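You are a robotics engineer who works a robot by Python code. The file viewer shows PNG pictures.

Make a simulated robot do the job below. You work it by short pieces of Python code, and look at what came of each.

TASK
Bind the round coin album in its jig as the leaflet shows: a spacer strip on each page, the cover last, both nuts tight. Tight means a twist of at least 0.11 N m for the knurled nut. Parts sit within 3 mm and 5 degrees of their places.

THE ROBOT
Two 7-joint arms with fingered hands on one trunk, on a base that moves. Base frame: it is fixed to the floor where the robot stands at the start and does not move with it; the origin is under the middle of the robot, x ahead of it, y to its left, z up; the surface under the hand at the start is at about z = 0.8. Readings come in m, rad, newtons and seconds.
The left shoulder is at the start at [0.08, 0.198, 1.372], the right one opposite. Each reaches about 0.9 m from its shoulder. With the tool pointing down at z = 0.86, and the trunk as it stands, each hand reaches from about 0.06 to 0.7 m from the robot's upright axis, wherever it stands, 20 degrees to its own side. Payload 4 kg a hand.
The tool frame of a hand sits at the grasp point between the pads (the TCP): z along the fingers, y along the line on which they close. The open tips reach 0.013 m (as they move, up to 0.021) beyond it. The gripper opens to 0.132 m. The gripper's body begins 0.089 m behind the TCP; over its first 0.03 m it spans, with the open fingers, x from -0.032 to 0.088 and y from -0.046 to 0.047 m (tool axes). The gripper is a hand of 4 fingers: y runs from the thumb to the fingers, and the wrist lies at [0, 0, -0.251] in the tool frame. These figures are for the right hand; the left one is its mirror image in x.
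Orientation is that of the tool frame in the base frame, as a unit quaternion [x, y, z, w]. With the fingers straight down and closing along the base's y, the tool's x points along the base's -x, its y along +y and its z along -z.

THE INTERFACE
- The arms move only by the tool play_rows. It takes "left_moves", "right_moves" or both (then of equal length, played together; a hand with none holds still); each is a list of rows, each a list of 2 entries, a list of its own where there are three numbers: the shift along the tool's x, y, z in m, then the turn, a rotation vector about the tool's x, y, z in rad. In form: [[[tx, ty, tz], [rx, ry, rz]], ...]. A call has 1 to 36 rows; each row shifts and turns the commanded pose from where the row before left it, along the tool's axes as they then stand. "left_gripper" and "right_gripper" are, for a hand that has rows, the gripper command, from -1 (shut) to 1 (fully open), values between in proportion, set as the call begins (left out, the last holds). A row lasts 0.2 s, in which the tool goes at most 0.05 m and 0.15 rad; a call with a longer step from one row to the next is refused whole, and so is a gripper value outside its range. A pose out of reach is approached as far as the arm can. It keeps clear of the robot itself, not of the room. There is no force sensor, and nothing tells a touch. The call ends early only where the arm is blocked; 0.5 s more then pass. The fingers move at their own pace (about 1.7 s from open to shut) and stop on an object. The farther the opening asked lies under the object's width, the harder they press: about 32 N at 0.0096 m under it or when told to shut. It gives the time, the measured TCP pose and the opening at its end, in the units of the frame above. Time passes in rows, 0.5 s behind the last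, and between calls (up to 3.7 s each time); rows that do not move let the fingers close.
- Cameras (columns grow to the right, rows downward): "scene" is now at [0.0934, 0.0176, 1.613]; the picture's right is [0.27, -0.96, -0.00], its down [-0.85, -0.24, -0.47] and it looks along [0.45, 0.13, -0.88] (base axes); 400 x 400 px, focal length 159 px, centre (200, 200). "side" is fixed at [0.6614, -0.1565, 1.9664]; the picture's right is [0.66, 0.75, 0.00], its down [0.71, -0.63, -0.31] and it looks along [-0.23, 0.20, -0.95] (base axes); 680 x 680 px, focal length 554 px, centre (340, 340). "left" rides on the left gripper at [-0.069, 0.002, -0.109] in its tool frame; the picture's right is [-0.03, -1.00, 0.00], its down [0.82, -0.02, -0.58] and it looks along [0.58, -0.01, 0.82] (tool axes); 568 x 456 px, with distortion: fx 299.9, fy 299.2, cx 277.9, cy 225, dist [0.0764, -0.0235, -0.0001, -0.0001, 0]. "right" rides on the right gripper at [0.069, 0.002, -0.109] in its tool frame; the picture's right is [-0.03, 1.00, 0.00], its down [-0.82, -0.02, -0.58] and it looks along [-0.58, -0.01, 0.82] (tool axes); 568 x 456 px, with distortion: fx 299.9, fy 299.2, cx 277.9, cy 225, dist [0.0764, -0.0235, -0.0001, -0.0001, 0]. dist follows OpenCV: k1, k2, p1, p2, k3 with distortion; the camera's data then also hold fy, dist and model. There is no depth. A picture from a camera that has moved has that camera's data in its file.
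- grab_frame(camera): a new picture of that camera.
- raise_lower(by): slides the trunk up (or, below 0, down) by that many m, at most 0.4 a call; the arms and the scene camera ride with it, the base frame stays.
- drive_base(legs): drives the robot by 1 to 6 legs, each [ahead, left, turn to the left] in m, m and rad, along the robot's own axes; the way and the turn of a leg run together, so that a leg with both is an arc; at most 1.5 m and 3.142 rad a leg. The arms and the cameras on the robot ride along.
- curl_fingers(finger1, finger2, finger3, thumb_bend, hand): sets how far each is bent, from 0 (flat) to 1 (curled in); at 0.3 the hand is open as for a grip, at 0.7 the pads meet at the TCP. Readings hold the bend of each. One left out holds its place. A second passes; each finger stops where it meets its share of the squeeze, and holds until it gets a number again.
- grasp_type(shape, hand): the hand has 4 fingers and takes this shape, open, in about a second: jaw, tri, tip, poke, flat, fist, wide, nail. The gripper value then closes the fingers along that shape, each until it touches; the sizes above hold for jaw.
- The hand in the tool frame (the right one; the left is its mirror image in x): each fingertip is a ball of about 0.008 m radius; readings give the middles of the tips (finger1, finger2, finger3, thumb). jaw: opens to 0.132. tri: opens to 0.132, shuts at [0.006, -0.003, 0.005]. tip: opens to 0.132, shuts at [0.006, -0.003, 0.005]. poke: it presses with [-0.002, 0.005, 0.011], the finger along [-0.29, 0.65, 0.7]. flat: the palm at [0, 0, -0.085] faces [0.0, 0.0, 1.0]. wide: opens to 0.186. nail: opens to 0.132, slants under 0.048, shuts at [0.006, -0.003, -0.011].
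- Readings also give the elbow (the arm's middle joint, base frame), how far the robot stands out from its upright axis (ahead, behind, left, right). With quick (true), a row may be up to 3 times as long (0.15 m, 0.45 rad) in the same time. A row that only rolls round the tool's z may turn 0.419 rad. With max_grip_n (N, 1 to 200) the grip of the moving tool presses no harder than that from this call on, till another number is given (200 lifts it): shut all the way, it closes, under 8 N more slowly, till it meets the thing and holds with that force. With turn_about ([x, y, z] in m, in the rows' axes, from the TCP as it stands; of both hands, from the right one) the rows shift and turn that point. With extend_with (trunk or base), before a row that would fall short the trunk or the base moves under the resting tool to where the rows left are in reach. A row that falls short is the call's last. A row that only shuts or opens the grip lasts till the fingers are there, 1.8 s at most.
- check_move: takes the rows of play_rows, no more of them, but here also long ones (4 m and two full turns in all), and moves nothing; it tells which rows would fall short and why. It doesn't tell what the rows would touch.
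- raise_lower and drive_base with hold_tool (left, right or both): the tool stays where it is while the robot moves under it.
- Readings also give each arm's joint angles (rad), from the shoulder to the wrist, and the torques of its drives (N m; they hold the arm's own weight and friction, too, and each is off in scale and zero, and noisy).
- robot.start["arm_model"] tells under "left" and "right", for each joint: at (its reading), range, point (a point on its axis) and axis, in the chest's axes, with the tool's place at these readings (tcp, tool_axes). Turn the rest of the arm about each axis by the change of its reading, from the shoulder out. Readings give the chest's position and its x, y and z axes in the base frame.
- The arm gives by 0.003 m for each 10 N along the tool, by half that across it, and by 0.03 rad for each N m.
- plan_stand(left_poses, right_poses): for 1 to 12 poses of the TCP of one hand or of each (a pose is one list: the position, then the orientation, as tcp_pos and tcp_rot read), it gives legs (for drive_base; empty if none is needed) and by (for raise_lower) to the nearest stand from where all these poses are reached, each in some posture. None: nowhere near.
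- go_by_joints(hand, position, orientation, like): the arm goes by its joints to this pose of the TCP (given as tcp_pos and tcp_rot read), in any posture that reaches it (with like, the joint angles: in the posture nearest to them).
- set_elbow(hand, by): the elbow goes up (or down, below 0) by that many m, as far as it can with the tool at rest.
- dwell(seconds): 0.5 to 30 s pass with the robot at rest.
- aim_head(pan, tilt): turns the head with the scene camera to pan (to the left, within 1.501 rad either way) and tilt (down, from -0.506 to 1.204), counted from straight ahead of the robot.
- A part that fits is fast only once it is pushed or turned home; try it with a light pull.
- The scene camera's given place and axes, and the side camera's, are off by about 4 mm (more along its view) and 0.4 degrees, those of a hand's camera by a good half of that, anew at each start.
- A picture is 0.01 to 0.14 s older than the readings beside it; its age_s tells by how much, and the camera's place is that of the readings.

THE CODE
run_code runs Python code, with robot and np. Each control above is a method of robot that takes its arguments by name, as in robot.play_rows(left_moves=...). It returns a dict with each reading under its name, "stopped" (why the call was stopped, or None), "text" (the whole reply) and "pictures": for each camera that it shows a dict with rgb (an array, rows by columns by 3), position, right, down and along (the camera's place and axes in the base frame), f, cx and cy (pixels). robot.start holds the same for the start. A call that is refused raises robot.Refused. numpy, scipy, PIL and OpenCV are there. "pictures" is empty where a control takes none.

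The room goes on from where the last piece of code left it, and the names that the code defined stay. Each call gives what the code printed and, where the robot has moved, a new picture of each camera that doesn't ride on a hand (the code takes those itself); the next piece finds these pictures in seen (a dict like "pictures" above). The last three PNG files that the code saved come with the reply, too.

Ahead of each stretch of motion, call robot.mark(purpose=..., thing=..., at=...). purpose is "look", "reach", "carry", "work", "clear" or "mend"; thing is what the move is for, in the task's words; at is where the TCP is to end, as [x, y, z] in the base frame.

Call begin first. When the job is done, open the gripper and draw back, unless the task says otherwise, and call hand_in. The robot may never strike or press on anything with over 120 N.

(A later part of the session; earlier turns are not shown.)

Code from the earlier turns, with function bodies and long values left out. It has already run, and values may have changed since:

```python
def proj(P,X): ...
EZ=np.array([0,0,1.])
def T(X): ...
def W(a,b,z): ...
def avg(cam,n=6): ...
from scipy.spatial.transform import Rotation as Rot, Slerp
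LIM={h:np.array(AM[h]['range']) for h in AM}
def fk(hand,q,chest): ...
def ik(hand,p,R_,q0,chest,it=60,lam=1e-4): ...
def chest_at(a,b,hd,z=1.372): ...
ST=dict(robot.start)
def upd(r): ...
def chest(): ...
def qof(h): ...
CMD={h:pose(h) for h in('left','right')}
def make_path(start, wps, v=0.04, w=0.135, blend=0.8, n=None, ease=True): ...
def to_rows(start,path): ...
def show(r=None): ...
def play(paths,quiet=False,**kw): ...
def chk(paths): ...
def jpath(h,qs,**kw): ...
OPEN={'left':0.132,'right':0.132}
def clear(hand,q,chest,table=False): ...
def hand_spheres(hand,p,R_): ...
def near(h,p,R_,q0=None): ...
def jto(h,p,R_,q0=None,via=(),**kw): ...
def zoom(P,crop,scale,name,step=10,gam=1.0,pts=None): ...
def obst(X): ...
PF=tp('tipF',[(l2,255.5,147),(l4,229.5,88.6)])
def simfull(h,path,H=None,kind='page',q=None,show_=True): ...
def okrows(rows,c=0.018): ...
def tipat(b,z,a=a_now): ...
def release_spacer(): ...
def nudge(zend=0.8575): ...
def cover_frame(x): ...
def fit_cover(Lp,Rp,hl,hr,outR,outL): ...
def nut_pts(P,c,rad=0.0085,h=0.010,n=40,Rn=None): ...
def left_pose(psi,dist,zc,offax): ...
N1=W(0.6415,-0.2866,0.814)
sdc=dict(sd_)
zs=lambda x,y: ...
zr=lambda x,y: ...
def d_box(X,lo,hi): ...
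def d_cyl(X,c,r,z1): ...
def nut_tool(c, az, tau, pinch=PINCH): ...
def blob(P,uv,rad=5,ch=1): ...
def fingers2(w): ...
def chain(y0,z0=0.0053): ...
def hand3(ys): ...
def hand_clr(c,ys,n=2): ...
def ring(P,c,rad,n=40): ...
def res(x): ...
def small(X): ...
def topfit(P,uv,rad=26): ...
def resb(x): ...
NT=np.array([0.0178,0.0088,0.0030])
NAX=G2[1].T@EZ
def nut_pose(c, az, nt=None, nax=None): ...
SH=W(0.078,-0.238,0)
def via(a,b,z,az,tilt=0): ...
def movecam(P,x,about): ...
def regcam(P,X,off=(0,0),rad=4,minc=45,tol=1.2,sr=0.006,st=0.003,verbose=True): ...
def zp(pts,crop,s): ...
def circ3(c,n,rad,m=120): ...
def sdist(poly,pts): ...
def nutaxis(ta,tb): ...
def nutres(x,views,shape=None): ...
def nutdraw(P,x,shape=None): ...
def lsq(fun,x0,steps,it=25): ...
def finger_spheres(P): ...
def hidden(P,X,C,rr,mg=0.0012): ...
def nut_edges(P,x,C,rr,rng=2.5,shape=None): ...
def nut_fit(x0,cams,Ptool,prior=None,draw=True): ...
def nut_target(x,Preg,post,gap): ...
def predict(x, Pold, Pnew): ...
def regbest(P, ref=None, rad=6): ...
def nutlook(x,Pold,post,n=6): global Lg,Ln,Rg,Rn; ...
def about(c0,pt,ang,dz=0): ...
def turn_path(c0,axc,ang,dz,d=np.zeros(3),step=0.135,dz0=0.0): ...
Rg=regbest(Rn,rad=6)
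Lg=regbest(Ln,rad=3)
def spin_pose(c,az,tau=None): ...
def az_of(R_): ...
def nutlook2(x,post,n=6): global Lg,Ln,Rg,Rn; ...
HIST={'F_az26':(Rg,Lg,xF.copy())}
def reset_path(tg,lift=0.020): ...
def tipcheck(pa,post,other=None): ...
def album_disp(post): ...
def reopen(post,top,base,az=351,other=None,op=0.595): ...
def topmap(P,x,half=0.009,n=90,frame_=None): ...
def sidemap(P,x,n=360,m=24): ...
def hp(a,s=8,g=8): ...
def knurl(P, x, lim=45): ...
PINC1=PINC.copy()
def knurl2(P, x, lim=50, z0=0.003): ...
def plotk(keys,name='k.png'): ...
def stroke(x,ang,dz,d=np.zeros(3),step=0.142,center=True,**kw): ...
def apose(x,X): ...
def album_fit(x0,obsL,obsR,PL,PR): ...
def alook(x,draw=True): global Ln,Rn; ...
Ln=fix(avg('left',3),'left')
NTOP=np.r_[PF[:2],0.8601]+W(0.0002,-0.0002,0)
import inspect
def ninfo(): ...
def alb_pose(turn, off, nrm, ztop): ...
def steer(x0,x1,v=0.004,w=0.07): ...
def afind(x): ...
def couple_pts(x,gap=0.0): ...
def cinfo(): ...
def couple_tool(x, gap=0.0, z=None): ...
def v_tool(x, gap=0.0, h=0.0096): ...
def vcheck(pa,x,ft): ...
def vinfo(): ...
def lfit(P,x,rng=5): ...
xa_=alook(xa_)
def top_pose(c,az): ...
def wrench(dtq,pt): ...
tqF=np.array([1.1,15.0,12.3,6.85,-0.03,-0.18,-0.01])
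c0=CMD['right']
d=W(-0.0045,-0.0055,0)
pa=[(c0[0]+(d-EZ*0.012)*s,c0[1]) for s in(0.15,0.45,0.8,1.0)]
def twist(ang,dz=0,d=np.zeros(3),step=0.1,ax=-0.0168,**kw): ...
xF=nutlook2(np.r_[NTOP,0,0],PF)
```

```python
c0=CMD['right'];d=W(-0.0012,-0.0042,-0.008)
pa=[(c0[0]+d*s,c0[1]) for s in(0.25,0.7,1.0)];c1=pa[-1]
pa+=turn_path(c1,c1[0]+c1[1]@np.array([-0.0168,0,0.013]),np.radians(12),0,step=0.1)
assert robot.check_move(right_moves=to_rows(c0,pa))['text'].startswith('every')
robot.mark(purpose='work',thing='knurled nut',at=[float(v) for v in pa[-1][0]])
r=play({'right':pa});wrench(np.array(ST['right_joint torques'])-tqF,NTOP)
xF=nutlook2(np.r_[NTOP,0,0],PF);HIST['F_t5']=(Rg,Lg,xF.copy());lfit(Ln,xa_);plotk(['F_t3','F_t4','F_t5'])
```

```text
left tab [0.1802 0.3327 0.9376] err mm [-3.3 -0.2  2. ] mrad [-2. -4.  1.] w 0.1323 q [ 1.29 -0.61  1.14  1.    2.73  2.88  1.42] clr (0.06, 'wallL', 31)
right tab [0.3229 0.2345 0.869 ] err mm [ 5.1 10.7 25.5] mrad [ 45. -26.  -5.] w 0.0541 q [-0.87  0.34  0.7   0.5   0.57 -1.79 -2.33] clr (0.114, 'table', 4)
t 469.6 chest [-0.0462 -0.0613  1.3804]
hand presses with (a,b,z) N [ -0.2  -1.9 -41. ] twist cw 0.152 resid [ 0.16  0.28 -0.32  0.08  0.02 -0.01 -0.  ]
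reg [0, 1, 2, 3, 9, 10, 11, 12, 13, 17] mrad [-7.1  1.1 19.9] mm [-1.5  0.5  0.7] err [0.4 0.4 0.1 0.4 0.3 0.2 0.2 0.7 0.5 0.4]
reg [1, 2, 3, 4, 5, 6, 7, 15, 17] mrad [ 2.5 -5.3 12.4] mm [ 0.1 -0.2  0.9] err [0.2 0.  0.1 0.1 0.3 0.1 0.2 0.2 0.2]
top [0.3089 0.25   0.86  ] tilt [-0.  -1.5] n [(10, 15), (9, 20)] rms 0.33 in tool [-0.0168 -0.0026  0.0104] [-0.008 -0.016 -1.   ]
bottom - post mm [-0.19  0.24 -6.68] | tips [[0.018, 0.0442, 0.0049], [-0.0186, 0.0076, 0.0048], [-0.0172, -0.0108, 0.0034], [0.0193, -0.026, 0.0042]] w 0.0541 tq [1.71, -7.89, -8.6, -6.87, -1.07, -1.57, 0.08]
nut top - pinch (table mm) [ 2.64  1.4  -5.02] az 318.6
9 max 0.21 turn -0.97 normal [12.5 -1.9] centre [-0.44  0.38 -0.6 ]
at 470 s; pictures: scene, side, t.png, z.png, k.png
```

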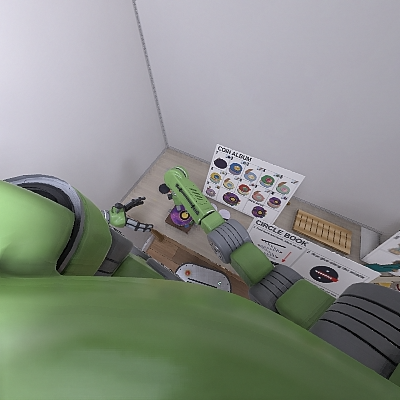

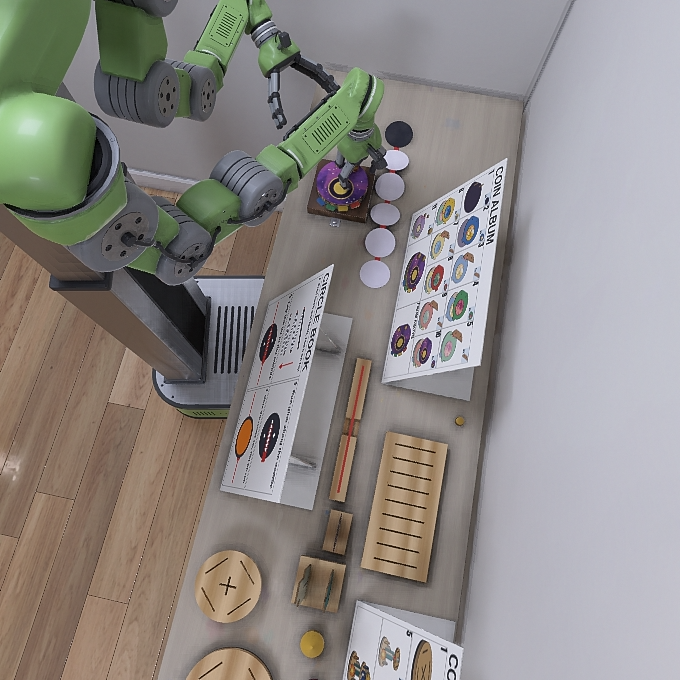

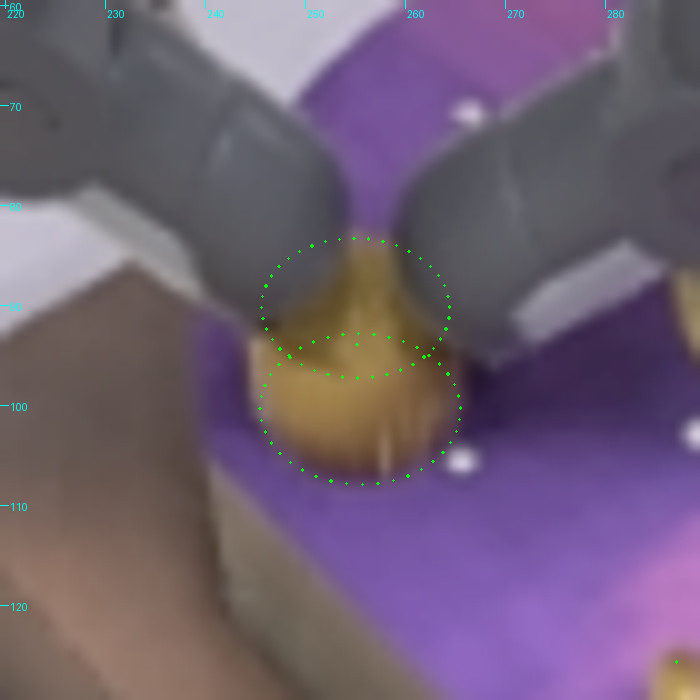

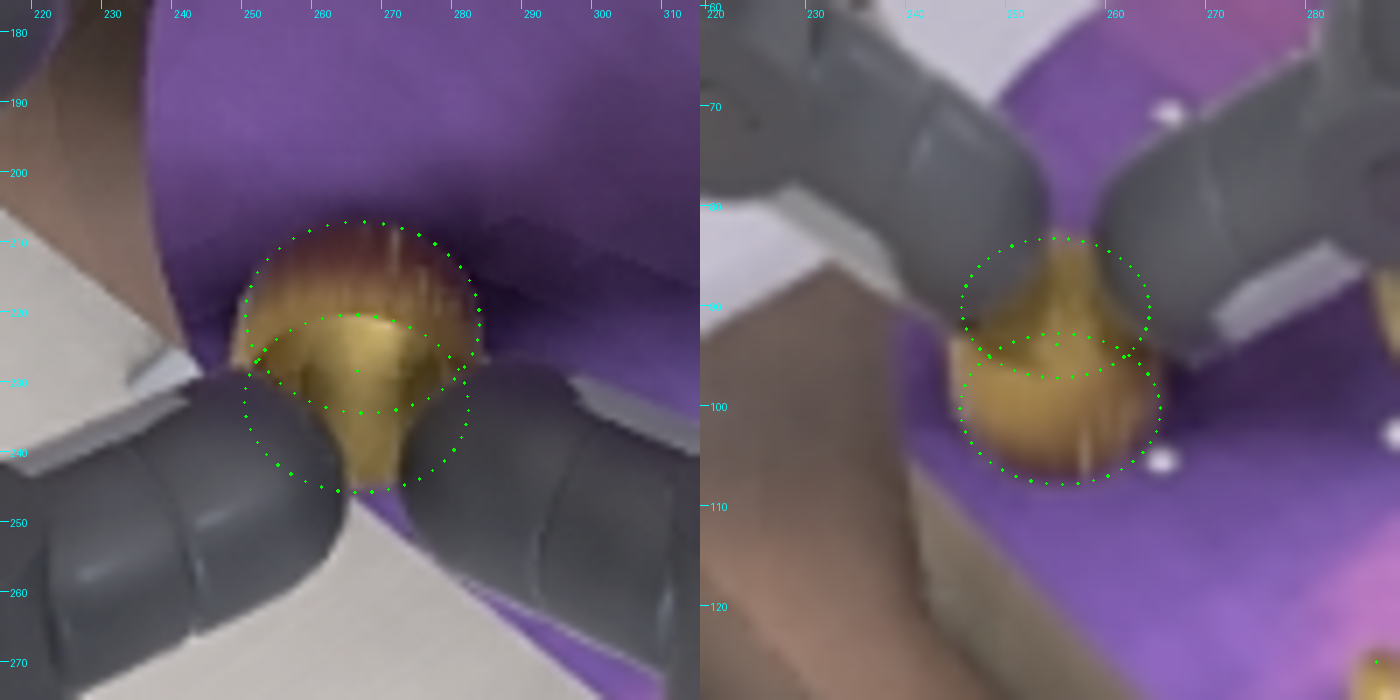

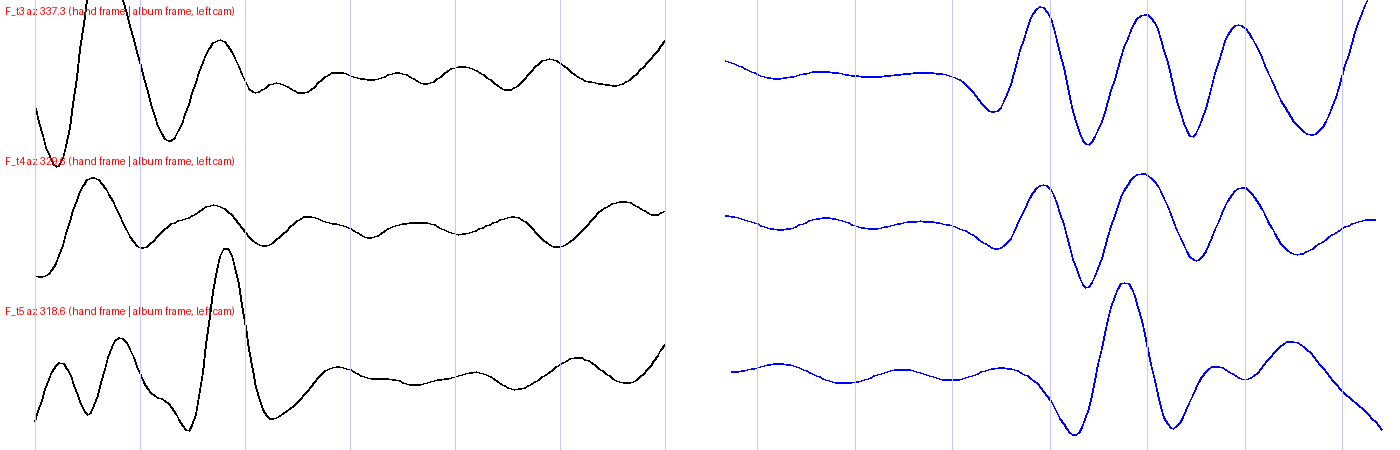

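```python
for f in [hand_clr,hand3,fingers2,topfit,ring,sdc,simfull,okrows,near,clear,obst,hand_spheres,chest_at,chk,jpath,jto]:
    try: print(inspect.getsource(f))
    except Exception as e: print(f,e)
for n in ['N1','N2','SH','ZT','PINCH','SHAPE','NT','NAX']:
    if n in globals(): print(n,globals()[n],T(globals()[n]) if np.shape(globals()[n])==(3,) else '')
```

```text
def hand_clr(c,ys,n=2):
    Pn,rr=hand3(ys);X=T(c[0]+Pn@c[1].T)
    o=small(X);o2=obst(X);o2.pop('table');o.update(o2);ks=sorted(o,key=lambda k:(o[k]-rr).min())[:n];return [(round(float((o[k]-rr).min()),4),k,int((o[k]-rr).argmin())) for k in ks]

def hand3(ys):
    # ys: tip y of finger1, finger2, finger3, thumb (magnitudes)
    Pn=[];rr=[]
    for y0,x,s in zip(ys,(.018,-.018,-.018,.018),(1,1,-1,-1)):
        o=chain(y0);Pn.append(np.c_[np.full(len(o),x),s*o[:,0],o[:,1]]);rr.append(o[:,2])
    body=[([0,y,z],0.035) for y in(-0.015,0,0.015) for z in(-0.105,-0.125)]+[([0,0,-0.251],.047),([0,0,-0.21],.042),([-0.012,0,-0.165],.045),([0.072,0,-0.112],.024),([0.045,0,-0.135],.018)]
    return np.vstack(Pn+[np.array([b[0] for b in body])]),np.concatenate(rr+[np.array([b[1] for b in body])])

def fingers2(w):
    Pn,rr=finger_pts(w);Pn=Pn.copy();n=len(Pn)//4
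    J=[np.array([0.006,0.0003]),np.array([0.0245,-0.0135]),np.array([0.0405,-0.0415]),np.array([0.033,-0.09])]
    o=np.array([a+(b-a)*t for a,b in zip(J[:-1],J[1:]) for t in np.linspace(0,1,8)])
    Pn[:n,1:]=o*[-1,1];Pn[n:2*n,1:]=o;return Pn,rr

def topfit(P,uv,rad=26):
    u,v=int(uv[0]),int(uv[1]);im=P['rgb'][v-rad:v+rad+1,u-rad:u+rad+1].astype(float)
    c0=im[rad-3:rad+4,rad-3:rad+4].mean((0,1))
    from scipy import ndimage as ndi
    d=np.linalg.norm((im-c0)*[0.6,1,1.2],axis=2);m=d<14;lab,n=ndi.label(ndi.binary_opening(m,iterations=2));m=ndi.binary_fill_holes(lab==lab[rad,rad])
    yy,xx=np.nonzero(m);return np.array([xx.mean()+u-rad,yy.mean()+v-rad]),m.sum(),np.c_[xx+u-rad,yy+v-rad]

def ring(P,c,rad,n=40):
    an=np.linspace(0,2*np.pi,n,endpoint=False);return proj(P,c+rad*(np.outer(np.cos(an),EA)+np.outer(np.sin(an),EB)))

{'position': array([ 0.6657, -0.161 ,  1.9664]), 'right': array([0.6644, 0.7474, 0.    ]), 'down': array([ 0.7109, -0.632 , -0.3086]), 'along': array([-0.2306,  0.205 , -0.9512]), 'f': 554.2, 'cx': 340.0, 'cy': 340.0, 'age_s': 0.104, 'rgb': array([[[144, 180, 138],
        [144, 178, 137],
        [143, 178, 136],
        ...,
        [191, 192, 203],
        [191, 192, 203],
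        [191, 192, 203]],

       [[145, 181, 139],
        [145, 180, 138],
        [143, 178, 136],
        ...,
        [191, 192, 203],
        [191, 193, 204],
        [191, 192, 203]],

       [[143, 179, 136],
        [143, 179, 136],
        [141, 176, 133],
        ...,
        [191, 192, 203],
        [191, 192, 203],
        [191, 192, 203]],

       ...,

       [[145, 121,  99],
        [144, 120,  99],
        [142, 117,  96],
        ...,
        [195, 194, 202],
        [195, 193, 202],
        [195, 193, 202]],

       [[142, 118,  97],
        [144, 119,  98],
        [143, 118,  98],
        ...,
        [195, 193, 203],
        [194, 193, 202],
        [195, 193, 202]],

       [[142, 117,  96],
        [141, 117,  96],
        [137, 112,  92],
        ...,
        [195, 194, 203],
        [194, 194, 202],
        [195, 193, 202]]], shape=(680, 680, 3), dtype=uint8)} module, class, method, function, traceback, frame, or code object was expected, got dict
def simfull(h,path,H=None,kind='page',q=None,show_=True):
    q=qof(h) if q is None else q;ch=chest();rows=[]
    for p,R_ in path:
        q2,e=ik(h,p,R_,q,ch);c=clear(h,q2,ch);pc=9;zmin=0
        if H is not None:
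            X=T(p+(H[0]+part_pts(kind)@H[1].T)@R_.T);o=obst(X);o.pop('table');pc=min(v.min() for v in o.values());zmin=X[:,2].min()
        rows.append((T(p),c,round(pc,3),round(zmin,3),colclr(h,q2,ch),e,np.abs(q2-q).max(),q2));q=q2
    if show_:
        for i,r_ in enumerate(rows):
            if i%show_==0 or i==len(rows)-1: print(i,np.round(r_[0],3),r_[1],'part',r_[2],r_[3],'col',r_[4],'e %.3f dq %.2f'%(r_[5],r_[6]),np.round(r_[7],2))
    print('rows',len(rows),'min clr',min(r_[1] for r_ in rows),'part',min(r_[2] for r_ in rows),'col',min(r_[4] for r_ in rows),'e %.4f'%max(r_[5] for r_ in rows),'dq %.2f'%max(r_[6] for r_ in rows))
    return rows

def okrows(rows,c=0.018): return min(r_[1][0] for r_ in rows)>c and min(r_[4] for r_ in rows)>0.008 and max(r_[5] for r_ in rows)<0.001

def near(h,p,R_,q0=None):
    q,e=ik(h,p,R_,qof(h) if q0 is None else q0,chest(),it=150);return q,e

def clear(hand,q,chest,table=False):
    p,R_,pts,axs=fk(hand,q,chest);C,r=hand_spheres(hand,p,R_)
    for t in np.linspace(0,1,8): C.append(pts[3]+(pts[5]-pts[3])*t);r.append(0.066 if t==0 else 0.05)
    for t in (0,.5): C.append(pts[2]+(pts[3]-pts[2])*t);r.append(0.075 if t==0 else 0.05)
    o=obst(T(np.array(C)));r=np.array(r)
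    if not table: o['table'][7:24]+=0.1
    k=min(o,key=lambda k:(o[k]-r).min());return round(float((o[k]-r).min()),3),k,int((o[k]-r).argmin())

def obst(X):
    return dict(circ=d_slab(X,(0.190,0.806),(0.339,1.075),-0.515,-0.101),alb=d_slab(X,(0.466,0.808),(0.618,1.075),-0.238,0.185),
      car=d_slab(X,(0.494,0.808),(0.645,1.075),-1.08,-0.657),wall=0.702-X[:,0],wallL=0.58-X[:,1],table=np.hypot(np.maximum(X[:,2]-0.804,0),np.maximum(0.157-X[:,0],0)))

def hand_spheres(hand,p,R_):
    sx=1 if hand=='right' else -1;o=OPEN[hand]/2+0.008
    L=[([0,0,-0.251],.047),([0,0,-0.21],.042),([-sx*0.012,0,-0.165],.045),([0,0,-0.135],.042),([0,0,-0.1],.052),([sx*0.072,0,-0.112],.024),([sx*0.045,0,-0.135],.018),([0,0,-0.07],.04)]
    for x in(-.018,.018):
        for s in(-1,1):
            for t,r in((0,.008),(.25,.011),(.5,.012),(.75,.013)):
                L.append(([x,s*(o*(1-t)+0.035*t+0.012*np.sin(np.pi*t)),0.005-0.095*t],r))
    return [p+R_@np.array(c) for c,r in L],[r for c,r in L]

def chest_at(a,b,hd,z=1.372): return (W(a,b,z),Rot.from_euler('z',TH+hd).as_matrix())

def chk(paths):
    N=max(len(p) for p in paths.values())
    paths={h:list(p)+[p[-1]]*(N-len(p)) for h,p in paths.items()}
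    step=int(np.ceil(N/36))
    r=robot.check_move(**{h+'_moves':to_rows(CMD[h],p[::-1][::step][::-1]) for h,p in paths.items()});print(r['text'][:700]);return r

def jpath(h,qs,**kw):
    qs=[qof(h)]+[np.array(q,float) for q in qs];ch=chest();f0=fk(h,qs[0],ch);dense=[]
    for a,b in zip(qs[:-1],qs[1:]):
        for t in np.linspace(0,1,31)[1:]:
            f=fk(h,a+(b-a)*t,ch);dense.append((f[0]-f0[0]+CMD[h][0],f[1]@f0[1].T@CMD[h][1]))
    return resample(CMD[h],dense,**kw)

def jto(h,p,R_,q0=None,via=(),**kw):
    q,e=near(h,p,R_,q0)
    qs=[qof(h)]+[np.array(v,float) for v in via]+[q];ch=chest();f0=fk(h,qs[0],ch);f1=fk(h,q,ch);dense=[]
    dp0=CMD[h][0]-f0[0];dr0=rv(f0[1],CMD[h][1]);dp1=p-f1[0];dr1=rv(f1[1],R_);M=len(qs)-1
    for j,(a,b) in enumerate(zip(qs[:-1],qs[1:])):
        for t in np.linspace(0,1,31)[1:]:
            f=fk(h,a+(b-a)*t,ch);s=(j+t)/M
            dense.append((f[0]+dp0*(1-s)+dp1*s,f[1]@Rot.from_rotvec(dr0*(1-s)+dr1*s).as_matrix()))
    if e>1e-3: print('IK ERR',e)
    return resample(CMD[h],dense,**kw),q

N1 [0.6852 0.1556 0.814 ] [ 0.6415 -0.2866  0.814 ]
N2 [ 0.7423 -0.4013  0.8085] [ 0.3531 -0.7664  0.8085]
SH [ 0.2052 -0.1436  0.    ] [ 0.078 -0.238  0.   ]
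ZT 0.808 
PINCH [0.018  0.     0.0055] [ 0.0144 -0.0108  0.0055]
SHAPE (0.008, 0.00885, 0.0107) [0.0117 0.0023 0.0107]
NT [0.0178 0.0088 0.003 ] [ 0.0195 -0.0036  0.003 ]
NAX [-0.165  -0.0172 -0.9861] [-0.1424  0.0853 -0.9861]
at 470 s; pictures: none, as the robot has not moved
```

```python
S=dict(sdc);S['rgb']=avg('side',6)['rgb']
uv=proj(S,N1);print(uv);zoom(S,(int(uv[0])-45,int(uv[1])-45,int(uv[0])+45,int(uv[1])+45),10,'s.png',step=10,pts=ring(S,np.r_[N1[:2],0.812],0.008))
ch0=chest();q0=qof('right')
for dz in(0,0.03,0.06):
    ch=(ch0[0]+EZ*dz,ch0[1])
    for az in(180,195,210):
        for tau in(10,14,18):
            c=nut_tool(np.r_[N1[:2],0.8105],np.radians(az),np.radians(tau),pinch=PINC1);best=None
            for qq in([-0.3,0.5,0.6,0.6,0.5,-1.5,0],[0,0.3,1.2,0.8,0,-1.6,0.5],[0.3,0.2,1.4,0.6,-0.2,-1.5,1]):
                q,e=ik('right',c[0],c[1],np.array(qq,float),ch,it=150)
                if e<1e-3:
                    cl=clear('right',q,ch)
                    if best is None or cl[0]>best[0][0]: best=(cl,np.round(q,2))
            print(dz,az,tau,hand_clr(c,(0.022,0.022,0.022,0.022)),best)
```

```text
[459.6073 421.1472]
0 180 10 [(0.0016, 'alb', 102), (0.0123, 'foot', 4)] ((-0.001, 'alb', 31), array([ 0.3 ,  0.66,  0.21,  0.48,  0.41, -1.39, -1.27]))
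0 180 14 [(0.0032, 'alb', 102), (0.0122, 'foot', 4)] ((0.0, 'alb', 31), array([ 0.3 ,  0.52,  0.31,  0.58,  0.41, -1.38, -1.28]))
0 180 18 [(0.0068, 'alb', 103), (0.0112, 'rack', 82)] ((0.005, 'alb', 31), array([ 0.3 ,  0.37,  0.54,  0.48,  0.38, -1.27, -1.32]))
0 195 10 [(0.0085, 'alb', 102), (0.011, 'wall', 55)] ((-0.001, 'wall', 8), array([ 0.31,  0.68,  0.18,  0.48,  0.46, -1.4 , -1.55]))
0 195 14 [(0.0127, 'wall', 55), (0.0132, 'foot', 25)] ((-0.0, 'wall', 8), array([ 0.32,  0.51,  0.54,  0.23,  0.45, -1.25, -1.64]))
0 195 18 [(0.0135, 'wall', 48), (0.0136, 'foot', 4)] ((-0.0, 'circ', 26), array([ 0.33,  0.44,  0.34,  0.66,  0.51, -1.36, -1.61]))
0 210 10 [(0.0042, 'wall', 63), (0.0045, 'foot', 24)] ((-0.015, 'wall', 8), array([ 0.32,  0.72,  0.14,  0.48,  0.51, -1.42, -1.84]))
0 210 14 [(0.0063, 'foot', 24), (0.0073, 'wall', 55)] ((-0.015, 'wall', 8), array([ 0.34,  0.59,  0.23,  0.56,  0.56, -1.42, -1.86]))
0 210 18 [(0.0084, 'foot', 24), (0.009, 'wall', 55)] ((-0.014, 'wall', 8), array([ 0.36,  0.5 ,  0.28,  0.63,  0.61, -1.4 , -1.91]))
0.03 180 10 [(0.0016, 'alb', 102), (0.0123, 'foot', 4)] ((-0.001, 'alb', 31), array([ 0.3 ,  0.87, -0.03,  0.33,  0.34, -1.17, -1.35]))
0.03 180 14 [(0.0032, 'alb', 102), (0.0122, 'foot', 4)] ((0.0, 'alb', 31), array([ 0.3 ,  0.63,  0.17,  0.48,  0.36, -1.22, -1.34]))
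0.03 180 18 [(0.0068, 'alb', 103), (0.0112, 'rack', 82)] ((0.005, 'alb', 31), array([ 0.3 ,  0.49,  0.26,  0.58,  0.36, -1.2 , -1.35]))
0.03 195 10 [(0.0085, 'alb', 102), (0.011, 'wall', 55)] ((-0.001, 'wall', 8), array([ 0.31,  0.91, -0.08,  0.32,  0.39, -1.17, -1.65]))
0.03 195 14 [(0.0127, 'wall', 55), (0.0132, 'foot', 25)] ((-0.001, 'wall', 8), array([ 0.32,  0.66,  0.14,  0.48,  0.44, -1.24, -1.65]))
0.03 195 18 [(0.0135, 'wall', 48), (0.0136, 'foot', 4)] ((0.0, 'wall', 8), array([ 0.33,  0.53,  0.22,  0.58,  0.47, -1.22, -1.67]))
0.03 210 10 [(0.0042, 'wall', 63), (0.0045, 'foot', 24)] None
0.03 210 14 [(0.0063, 'foot', 24), (0.0073, 'wall', 55)] ((-0.015, 'wall', 8), array([ 0.34,  0.73,  0.07,  0.45,  0.51, -1.25, -1.95]))
0.03 210 18 [(0.0084, 'foot', 24), (0.009, 'wall', 55)] ((-0.014, 'wall', 8), array([ 0.36,  0.6 ,  0.16,  0.54,  0.57, -1.25, -1.99]))
0.06 180 10 [(0.0016, 'alb', 102), (0.0123, 'foot', 4)] None
0.06 180 14 [(0.0032, 'alb', 102), (0.0122, 'foot', 4)] None
0.06 180 18 [(0.0068, 'alb', 103), (0.0112, 'rack', 82)] ((0.005, 'alb', 31), array([ 0.3 ,  0.63,  0.1 ,  0.46,  0.31, -1.03, -1.41]))
0.06 195 10 [(0.0085, 'alb', 102), (0.011, 'wall', 55)] None
0.06 195 14 [(0.0127, 'wall', 55), (0.0132, 'foot', 25)] None
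0.06 195 18 [(0.0135, 'wall', 48), (0.0136, 'foot', 4)] ((0.0, 'wall', 8), array([ 0.33,  0.68,  0.05,  0.44,  0.43, -1.04, -1.76]))
0.06 210 10 [(0.0042, 'wall', 63), (0.0045, 'foot', 24)] None
0.06 210 14 [(0.0063, 'foot', 24), (0.0073, 'wall', 55)] None
0.06 210 18 [(0.0084, 'foot', 24), (0.009, 'wall', 55)] ((-0.014, 'wall', 8), array([ 0.36,  0.84, -0.09,  0.34,  0.53, -1.01, -2.12]))
at 470 s; pictures: s.png
```

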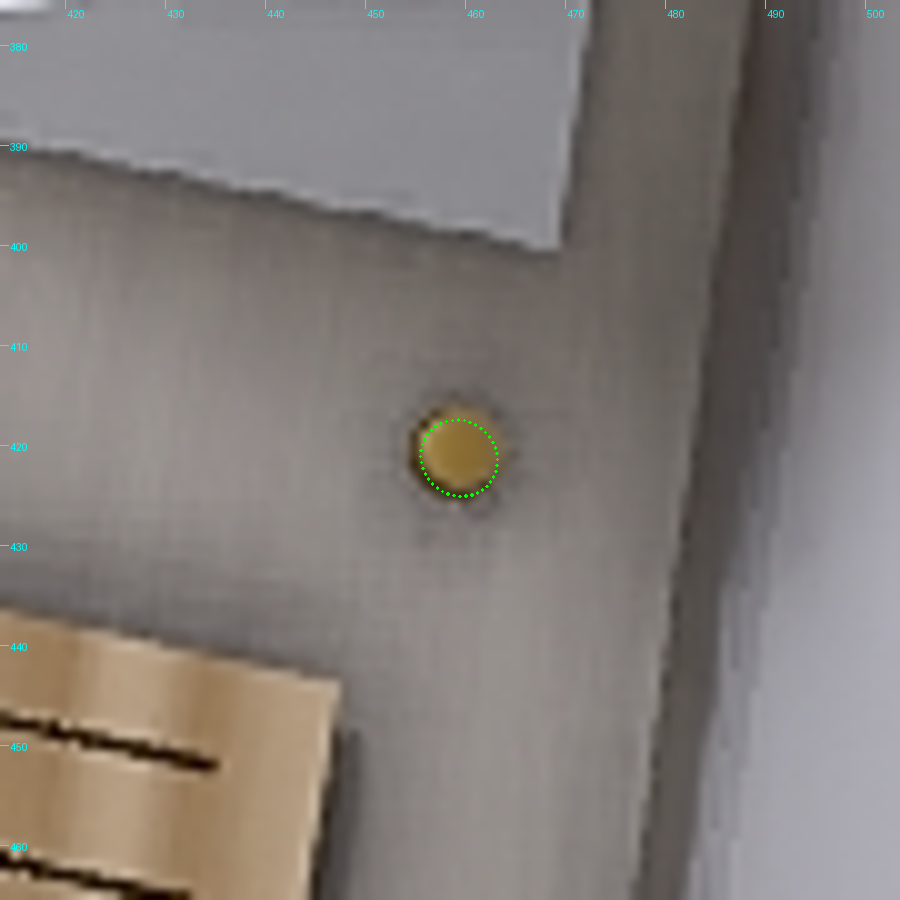

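```python
OPEN['right']=0.032
def armclr(q,ch,key):
    p,R_,pts,axs=fk('right',q,ch);C=[];r=[]
    for t in np.linspace(0,1,12): C.append(pts[3]+(pts[5]-pts[3])*t);r.append(0.066 if t==0 else 0.05)
    for t in (0,.5): C.append(pts[2]+(pts[3]-pts[2])*t);r.append(0.075 if t==0 else 0.05)
    o=obst(T(np.array(C)));return {k:round(float((o[k]-np.array(r)).min()),3) for k in key},np.round(T(pts[3]),3)
for dz in(0.02,0.04,0.055):
    ch=(ch0[0]+EZ*dz,ch0[1])
    for tau in(15,19):
        c=nut_tool(np.r_[N1[:2],0.8105],np.radians(195),np.radians(tau),pinch=PINC1)
        for qq in([0.3,0.6,0.1,0.5,0.4,-1.2,-1.6],[0.3,0.5,0.4,0.4,0.4,-1.2,-1.6],[0.3,0.5,0.6,0.1,0.4,-1.2,-1.6],[0.3,0.7,0.3,0.1,0.4,-1.2,-1.6],[0.3,0.3,0.4,0.8,0.4,-1.2,-1.6]):
            q,e=ik('right',c[0],c[1],np.array(qq,float),ch,it=200)
            print(dz,tau,'e %.4f'%e,np.round(q,2),armclr(q,ch,('circ','alb')))
print(LIM['right'])
p,R_,pts,axs=fk('right',qof('right'),chest());print(np.round(T(pts),3),np.round(T(axs),2))
```

```text
0.02 15 e 0.0000 [ 0.32  0.59  0.19  0.56  0.47 -1.3  -1.62] ({'circ': 0.026, 'alb': 0.013}, array([ 0.307, -0.266,  1.167]))
0.02 15 e 0.0000 [ 0.32  0.55  0.36  0.36  0.45 -1.22 -1.66] ({'circ': 0.041, 'alb': 0.013}, array([ 0.314, -0.267,  1.185]))
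0.02 15 e 0.0001 [ 0.32  0.57  0.48  0.14  0.42 -1.12 -1.7 ] ({'circ': 0.061, 'alb': 0.013}, array([ 0.326, -0.268,  1.209]))
0.02 15 e 0.0000 [ 0.32  0.58  0.49  0.11  0.42 -1.1  -1.71] ({'circ': 0.064, 'alb': 0.013}, array([ 0.327, -0.268,  1.212]))
0.02 15 e 0.0000 [ 0.32  0.57  0.24  0.51  0.46 -1.28 -1.63] ({'circ': 0.029, 'alb': 0.013}, array([ 0.309, -0.266,  1.171]))
0.02 19 e 0.0000 [ 0.34  0.48  0.25  0.65  0.49 -1.27 -1.66] ({'circ': 0.008, 'alb': 0.021}, array([ 0.287, -0.266,  1.151]))
0.02 19 e 0.0000 [ 0.34  0.43  0.44  0.44  0.47 -1.2  -1.69] ({'circ': 0.021, 'alb': 0.021}, array([ 0.293, -0.267,  1.169]))
0.02 19 e 0.0001 [ 0.34  0.44  0.61  0.17  0.45 -1.08 -1.75] ({'circ': 0.043, 'alb': 0.021}, array([ 0.305, -0.268,  1.197]))
0.02 19 e 0.0001 [ 0.34  0.44  0.63  0.14  0.44 -1.06 -1.75] ({'circ': 0.046, 'alb': 0.021}, array([ 0.307, -0.269,  1.201]))
0.02 19 e 0.0000 [ 0.34  0.46  0.3   0.61  0.49 -1.26 -1.66] ({'circ': 0.01, 'alb': 0.021}, array([ 0.288, -0.266,  1.154]))
0.04 15 e 0.0001 [ 0.32  0.68  0.09  0.48  0.44 -1.18 -1.67] ({'circ': 0.05, 'alb': 0.013}, array([ 0.318, -0.267,  1.194]))
0.04 15 e 0.0000 [ 0.32  0.66  0.22  0.31  0.42 -1.11 -1.7 ] ({'circ': 0.062, 'alb': 0.013}, array([ 0.326, -0.268,  1.209]))
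0.04 15 e 0.0000 [ 0.32  0.68  0.29  0.16  0.4  -1.04 -1.74] ({'circ': 0.076, 'alb': 0.013}, array([ 0.336, -0.269,  1.226]))
0.04 15 e 0.0000 [ 0.32  0.68  0.28  0.18  0.4  -1.05 -1.73] ({'circ': 0.073, 'alb': 0.013}, array([ 0.334, -0.269,  1.223]))
0.04 15 e 0.0000 [ 0.32  0.67  0.13  0.43  0.43 -1.16 -1.68] ({'circ': 0.053, 'alb': 0.013}, array([ 0.32 , -0.267,  1.198]))
0.04 19 e 0.0000 [ 0.34  0.55  0.16  0.59  0.47 -1.17 -1.7 ] ({'circ': 0.025, 'alb': 0.021}, array([ 0.295, -0.267,  1.174]))
0.04 19 e 0.0001 [ 0.34  0.51  0.33  0.4   0.45 -1.11 -1.73] ({'circ': 0.038, 'alb': 0.021}, array([ 0.302, -0.268,  1.19 ]))
0.04 19 e 0.0000 [ 0.34  0.52  0.46  0.18  0.43 -1.01 -1.78] ({'circ': 0.056, 'alb': 0.021}, array([ 0.313, -0.27 ,  1.212]))
0.04 19 e 0.0000 [ 0.34  0.53  0.48  0.15  0.43 -0.99 -1.79] ({'circ': 0.059, 'alb': 0.021}, array([ 0.316, -0.27 ,  1.216]))
0.04 19 e 0.0000 [ 0.34  0.53  0.22  0.54  0.46 -1.16 -1.71] ({'circ': 0.028, 'alb': 0.021}, array([ 0.297, -0.267,  1.178]))
0.055 15 e 0.0002 [ 0.32  0.81 -0.05  0.37  0.4  -1.05 -1.73] ({'circ': 0.074, 'alb': 0.013}, array([ 0.334, -0.269,  1.224]))
0.055 15 e 0.0001 [ 0.32  0.81  0.02  0.26  0.39 -1.   -1.75] ({'circ': 0.083, 'alb': 0.013}, array([ 0.341, -0.27 ,  1.234]))
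0.055 15 e 0.0002 [ 0.32  0.83  0.03  0.21  0.39 -0.97 -1.77] ({'circ': 0.089, 'alb': 0.013}, array([ 0.346, -0.27 ,  1.241]))
0.055 15 e 0.0001 [ 0.32  0.82  0.02  0.24  0.39 -0.99 -1.76] ({'circ': 0.086, 'alb': 0.013}, array([ 0.343, -0.27 ,  1.238]))
0.055 15 e 0.0001 [ 0.32  0.81 -0.02  0.33  0.4  -1.03 -1.74] ({'circ': 0.077, 'alb': 0.013}, array([ 0.337, -0.269,  1.228]))
0.055 19 e 0.0000 [ 0.34  0.62  0.08  0.53  0.45 -1.09 -1.74] ({'circ': 0.042, 'alb': 0.021}, array([ 0.304, -0.268,  1.195]))
0.055 19 e 0.0000 [ 0.34  0.59  0.23  0.36  0.44 -1.03 -1.77] ({'circ': 0.053, 'alb': 0.021}, array([ 0.311, -0.269,  1.208]))
0.055 19 e 0.0000 [ 0.34  0.6   0.32  0.19  0.42 -0.95 -1.81] ({'circ': 0.067, 'alb': 0.021}, array([ 0.321, -0.271,  1.226]))
0.055 19 e 0.0001 [ 0.34  0.6   0.32  0.19  0.42 -0.95 -1.81] ({'circ': 0.067, 'alb': 0.021}, array([ 0.321, -0.271,  1.226]))
0.055 19 e 0.0001 [ 0.34  0.6   0.14  0.47  0.44 -1.07 -1.75] ({'circ': 0.045, 'alb': 0.021}, array([ 0.306, -0.269,  1.199]))
[[-1.8675  1.8675]
 [-1.1519  2.1642]
 [-0.4538  1.6581]
 [ 0.0349  2.5656]
 [-2.8623  2.8623]
 [-2.8623  2.8623]
 [-3.002   3.002 ]]
[[ 0.071 -0.238  1.481]
 [ 0.072 -0.238  1.381]
 [ 0.099 -0.189  1.223]
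 [ 0.176 -0.045  1.168]
 [ 0.221  0.04   1.129]
 [ 0.319  0.222  1.122]
 [ 0.32   0.226  1.052]] [[ 0.    0.   -1.  ]
 [ 0.88 -0.47  0.  ]
 [ 0.88 -0.47  0.  ]
 [ 0.88 -0.47  0.  ]
 [ 0.47  0.88 -0.04]
 [ 0.87  0.08 -0.49]
 [ 0.01  0.05 -1.  ]]
at 470 s; pictures: none, as the robot has not moved
```

```python
NT2,NAX2=NT.copy(),NAX.copy()
TAU1=np.radians(16);AZ1=197
NT=np.array([0.018,0,0.003]);NAX=np.array([-np.sin(TAU1),0,-np.cos(TAU1)])
c0=CMD['right'];hov=(c0[0]+W(0.0055,0.0115,0.031),c0[1]);up=(hov[0]+EZ*0.014,c0[1])
pl=[(c0[0]+(hov[0]-c0[0])*s,c0[1]) for s in(0.12,0.38,0.68,0.97)]+[(hov[0]+EZ*0.008,c0[1]),up]
DZ=0.045;chU=(ch0[0]+W(0.004,0.003,0)+EZ*DZ,ch0[1]);st=(up[0]+EZ*DZ,up[1])
gN=nut_tool(np.r_[N1[:2],0.8105],np.radians(AZ1),TAU1,pinch=PINC1)
def along(g,d,side=np.zeros(3)): return (g[0]-g[1][:,2]*d+side,g[1])
def viaT(a,b,z,az,tau,tilt):
    c=W(a,b,z);p,R_=nut_tool(c,np.radians(az),np.radians(tau),pinch=PINC1);rad=(c-SH)*[1,1,0];rad/=np.linalg.norm(rad)
    Rt=Rot.from_rotvec(np.cross(rad,EZ)*np.radians(tilt)).as_matrix();return c+Rt@(p-c),Rt@R_
wps=[viaT(0.40,0.10,1.0,290,0,10),viaT(0.48,-0.12,1.04,245,3,16),viaT(0.545,-0.30,1.0,205,10,10),along(gN,0.10,W(0,-0.008,0)),along(gN,0.045,W(0,-0.002,0))+(0.02,)]
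pa=make_path(st,wps,v=0.04,w=0.13,blend=0.9)
def simh(pa,ch,q,ys=(0.022,)*4,every=2):
    out=[]
    for i,c in enumerate(pa):
        q2,e=ik('right',c[0],c[1],q,ch);out.append((hand_clr(c,ys,1)[0],armclr(q2,ch,('circ','alb'))[0],e,np.abs(q2-q).max()));q=q2
        if i%every==0 or i==len(pa)-1: print(i,np.round(T(c[0]),3),round(az_of(c[1])),out[-1][:2],'e %.3f dq %.2f'%out[-1][2:],np.round(q,2))
    print('min hand',min(o[0] for o in out),'arm',min(o[1]['circ'] for o in out),min(o[1]['alb'] for o in out));return q
qS,_=ik('right',st[0],st[1],qof('right'),chU);simh(pa,chU,qS);print(len(pa))
```

```text
0 [0.326 0.23  0.937] 316 ((0.1571, 'alb', 72), {'circ': 0.159, 'alb': 0.263}) e 0.000 dq 0.04 [-0.87  0.33  0.77  0.47  0.61 -1.9  -2.25]
2 [0.352 0.186 0.964] 306 ((0.141, 'alb', 72), {'circ': 0.149, 'alb': 0.259}) e 0.000 dq 0.15 [-0.79  0.07  1.01  0.61  0.65 -1.99 -2.12]
4 [0.387 0.124 0.999] 292 ((0.1292, 'alb', 72), {'circ': 0.137, 'alb': 0.26}) e 0.000 dq 0.12 [-0.65 -0.19  1.23  0.78  0.68 -2.04 -1.98]
6 [0.419 0.055 1.018] 278 ((0.0855, 'circ', 105), {'circ': 0.128, 'alb': 0.256}) e 0.000 dq 0.10 [-0.5  -0.4   1.35  0.93  0.69 -2.05 -1.88]
8 [ 0.449 -0.017  1.032] 264 ((0.0705, 'circ', 105), {'circ': 0.128, 'alb': 0.251}) e 0.000 dq 0.09 [-0.32 -0.53  1.42  1.04  0.7  -2.04 -1.81]
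10 [ 0.479 -0.088  1.044] 250 ((0.0705, 'circ', 17), {'circ': 0.131, 'alb': 0.244}) e 0.000 dq 0.10 [-0.12 -0.6   1.45  1.09  0.71 -2.02 -1.76]
12 [ 0.507 -0.159  1.038] 235 ((0.0473, 'alb', 48), {'circ': 0.123, 'alb': 0.225}) e 0.000 dq 0.09 [ 0.07 -0.57  1.43  1.07  0.71 -1.97 -1.71]
14 [ 0.534 -0.23   1.024] 220 ((0.0166, 'alb', 48), {'circ': 0.11, 'alb': 0.198}) e 0.000 dq 0.09 [ 0.24 -0.48  1.38  0.98  0.7  -1.9  -1.66]
16 [ 0.566 -0.285  0.999] 207 ((0.0081, 'alb', 27), {'circ': 0.093, 'alb': 0.167}) e 0.000 dq 0.11 [ 0.36 -0.29  1.26  0.83  0.67 -1.81 -1.6 ]
18 [ 0.61  -0.296  0.943] 200 ((0.0116, 'alb', 44), {'circ': 0.069, 'alb': 0.104}) e 0.000 dq 0.16 [ 0.38  0.01  1.01  0.61  0.61 -1.63 -1.6 ]
20 [ 0.636 -0.293  0.895] 197 ((0.0178, 'alb', 101), {'circ': 0.06, 'alb': 0.059}) e 0.000 dq 0.11 [ 0.36  0.23  0.76  0.47  0.54 -1.45 -1.64]
22 [ 0.644 -0.288  0.867] 197 ((0.0175, 'alb', 104), {'circ': 0.055, 'alb': 0.038}) e 0.000 dq 0.06 [ 0.35  0.34  0.63  0.42  0.5  -1.34 -1.68]
23 [ 0.645 -0.288  0.864] 197 ((0.0176, 'alb', 104), {'circ': 0.054, 'alb': 0.036}) e 0.000 dq 0.02 [ 0.35  0.35  0.61  0.41  0.5  -1.32 -1.68]
min hand (0.003, 'alb', 37) arm 0.054 0.036
24
at 470 s; pictures: none, as the robot has not moved
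```

```python
wps=[viaT(0.40,0.10,1.0,290,0,10),viaT(0.47,-0.13,1.04,245,3,16),viaT(0.505,-0.325,1.02,208,8,12),viaT(0.60,-0.325,0.93,199,14,3),along(gN,0.075,W(0,-0.008,0))+(0.03,),along(gN,0.040,W(0,-0.002,0))+(0.018,)]
pa=make_path(st,wps,v=0.04,w=0.13,blend=0.8);simh(pa,chU,qS);print(len(pa))
print(robot.check_move(right_moves=to_rows(CMD['right'],pl))['text'][:100])
```

```text
0 [0.327 0.23  0.937] 316 ((0.1569, 'alb', 72), {'circ': 0.159, 'alb': 0.263}) e 0.000 dq 0.04 [-0.87  0.33  0.77  0.47  0.61 -1.9  -2.25]
2 [0.353 0.184 0.965] 305 ((0.1407, 'alb', 72), {'circ': 0.149, 'alb': 0.259}) e 0.000 dq 0.15 [-0.78  0.06  1.02  0.62  0.65 -1.99 -2.11]
4 [0.387 0.124 0.999] 292 ((0.1295, 'alb', 72), {'circ': 0.137, 'alb': 0.26}) e 0.000 dq 0.12 [-0.65 -0.19  1.23  0.78  0.68 -2.04 -1.98]
6 [0.415 0.056 1.018] 279 ((0.0839, 'circ', 105), {'circ': 0.128, 'alb': 0.258}) e 0.000 dq 0.10 [-0.5  -0.41  1.36  0.93  0.69 -2.05 -1.88]
8 [ 0.44  -0.015  1.031] 266 ((0.0648, 'circ', 105), {'circ': 0.129, 'alb': 0.256}) e 0.000 dq 0.09 [-0.33 -0.56  1.43  1.06  0.7  -2.05 -1.82]
10 [ 0.465 -0.087  1.044] 252 ((0.0576, 'circ', 17), {'circ': 0.134, 'alb': 0.253}) e 0.000 dq 0.10 [-0.14 -0.65  1.47  1.13  0.71 -2.03 -1.77]
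12 [ 0.485 -0.16   1.045] 238 ((0.0696, 'alb', 48), {'circ': 0.133, 'alb': 0.244}) e 0.000 dq 0.10 [ 0.06 -0.67  1.47  1.15  0.72 -2.01 -1.74]
14 [ 0.501 -0.235  1.038] 225 ((0.0523, 'alb', 48), {'circ': 0.125, 'alb': 0.231}) e 0.000 dq 0.10 [ 0.25 -0.63  1.45  1.11  0.73 -1.97 -1.71]
16 [ 0.521 -0.302  1.026] 212 ((0.0562, 'alb', 24), {'circ': 0.114, 'alb': 0.219}) e 0.000 dq 0.08 [ 0.41 -0.51  1.4   1.    0.72 -1.93 -1.67]
18 [ 0.569 -0.318  0.983] 204 ((0.0321, 'alb', 34), {'circ': 0.085, 'alb': 0.164}) e 0.000 dq 0.16 [ 0.43 -0.23  1.21  0.78  0.67 -1.78 -1.65]
20 [ 0.616 -0.314  0.933] 199 ((0.0319, 'alb', 45), {'circ': 0.068, 'alb': 0.103}) e 0.000 dq 0.14 [ 0.41  0.07  0.95  0.57  0.6  -1.59 -1.65]
22 [ 0.638 -0.296  0.889] 197 ((0.0211, 'alb', 101), {'circ': 0.059, 'alb': 0.056}) e 0.000 dq 0.10 [ 0.37  0.25  0.74  0.46  0.54 -1.42 -1.66]
24 [ 0.646 -0.288  0.862] 197 ((0.0184, 'alb', 104), {'circ': 0.054, 'alb': 0.035}) e 0.000 dq 0.06 [ 0.35  0.36  0.6   0.4   0.5  -1.31 -1.69]
25 [ 0.646 -0.287  0.859] 197 ((0.0184, 'alb', 104), {'circ': 0.054, 'alb': 0.033}) e 0.000 dq 0.02 [ 0.35  0.37  0.58  0.4   0.49 -1.3  -1.69]
min hand (0.0184, 'alb', 104) arm 0.054 0.033
26
every row is in reach
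right fingertips at the last pose, as now bent (base frame): [[0.131, 0.339, 0
at 470 s; pictures: scene, side
```

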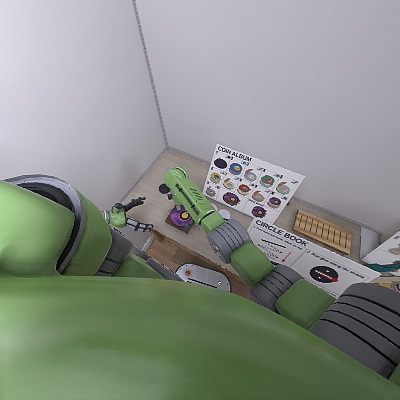

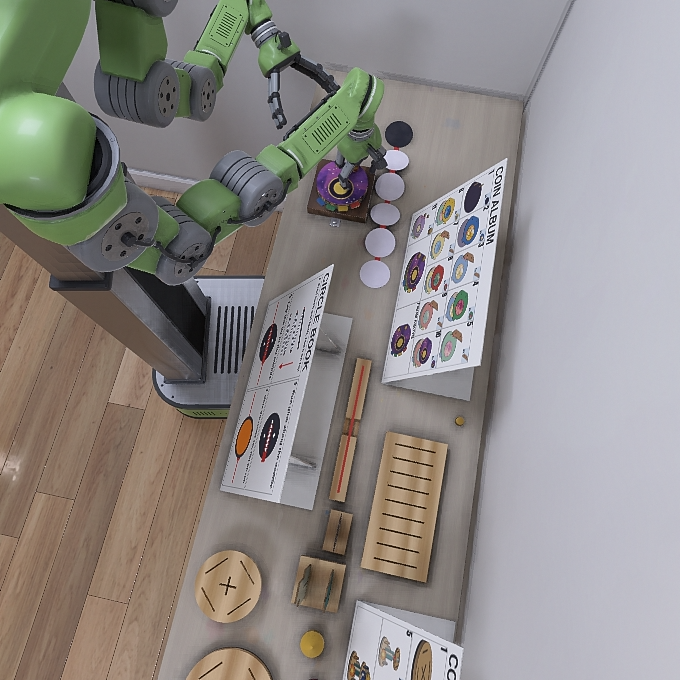

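```python
robot.mark(purpose='clear',thing='knurled nut',at=[float(v) for v in st[0]])
r=play({'right':pl});assert not r['stopped']
print(ST['right_joint torques'])
xF=nutlook2(np.r_[NTOP,0,0],PF);HIST['F_t6']=(Rg,Lg,xF.copy());xa_[:6]=lfit(Ln,xa_);plotk(['F_t0','F_t4','F_t5','F_t6'])
z0=chest()[0][2];r=upd(robot.raise_lower(by=DZ));dzr=chest()[0][2]-z0;print(r['stopped'],dzr)
for h in CMD: CMD[h]=(CMD[h][0]+EZ*DZ,CMD[h][1])
show()
```

```text
left tab [0.1835 0.3348 0.9358] err mm [0.  1.9 0.2] mrad [-2. -5. -3.] w 0.1323 q [ 1.29 -0.62  1.15  1.    2.73  2.88  1.42] clr (0.058, 'wallL', 31)
right tab [0.3234 0.2374 0.8898] err mm [0.2 2.2 1.3] mrad [ 4. -0.  1.] w 0.0541 q [-0.88  0.37  0.74  0.45  0.6  -1.88 -2.27] clr (0.134, 'table', 4)
t 471.2 chest [-0.0417 -0.0579  1.3811]
[1.51, 14.4, 12.62, 7.04, 0.04, -0.12, -0.01]
reg [0, 1, 2, 3, 4, 9, 10, 11, 12, 13] mrad [-11.3  -2.7  15. ] mm [-2.6  2.8  1.1] err [0.3 0.2 0.3 0.4 0.5 0.4 0.2 0.1 0.7 0.4]
reg [0, 2, 3, 4, 5, 6, 7, 10, 11, 12, 15, 17] mrad [ 1.2 -3.7 16.6] mm [-0.5  0.  -0.3] err [0.2 0.3 0.1 0.4 0.3 0.2 0.2 0.2 0.2 0.2 0.1 0.1]
top [0.3091 0.25   0.8599] tilt [-0.1  0.7] n [(38, 15), (39, 19)] rms 0.27 in tool [-0.0169  0.0002  0.0294] [-0.008 -0.002 -1.   ]
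bottom - post mm [ 0.04 -0.1  -6.81] | tips [[0.018, 0.0442, 0.0049], [-0.0181, 0.0095, 0.0064], [-0.0177, -0.0091, 0.0059], [0.0193, -0.026, 0.0042]] w 0.0541 tq [1.51, 14.4, 12.62, 7.04, 0.04, -0.12, -0.01]
nut top - pinch (table mm) [  0.63  -0.99 -24.08] az 317.8
11 max 0.45 turn -1.08 normal [ 7.4 -1. ] centre [0.39 0.12 0.5 ]
None 0.04239999999999999
left tab [0.1838 0.3349 0.9796] err mm [ 0.4  2.  -1. ] mrad [-1. -3. -2.] w 0.1323 q [ 1.29 -0.64  1.19  0.96  2.75  2.86  1.44] clr (0.057, 'wallL', 31)
right tab [0.3247 0.2371 0.9338] err mm [1.4 1.8 0.3] mrad [ 4. -0.  3.] w 0.0541 q [-0.88  0.37  0.7   0.5   0.62 -1.92 -2.26] clr (0.157, 'circ', 24)
t 472.3 chest [-0.0407 -0.0574  1.4235]
at 472 s; pictures: scene, side, t.png, z.png, k.png
```

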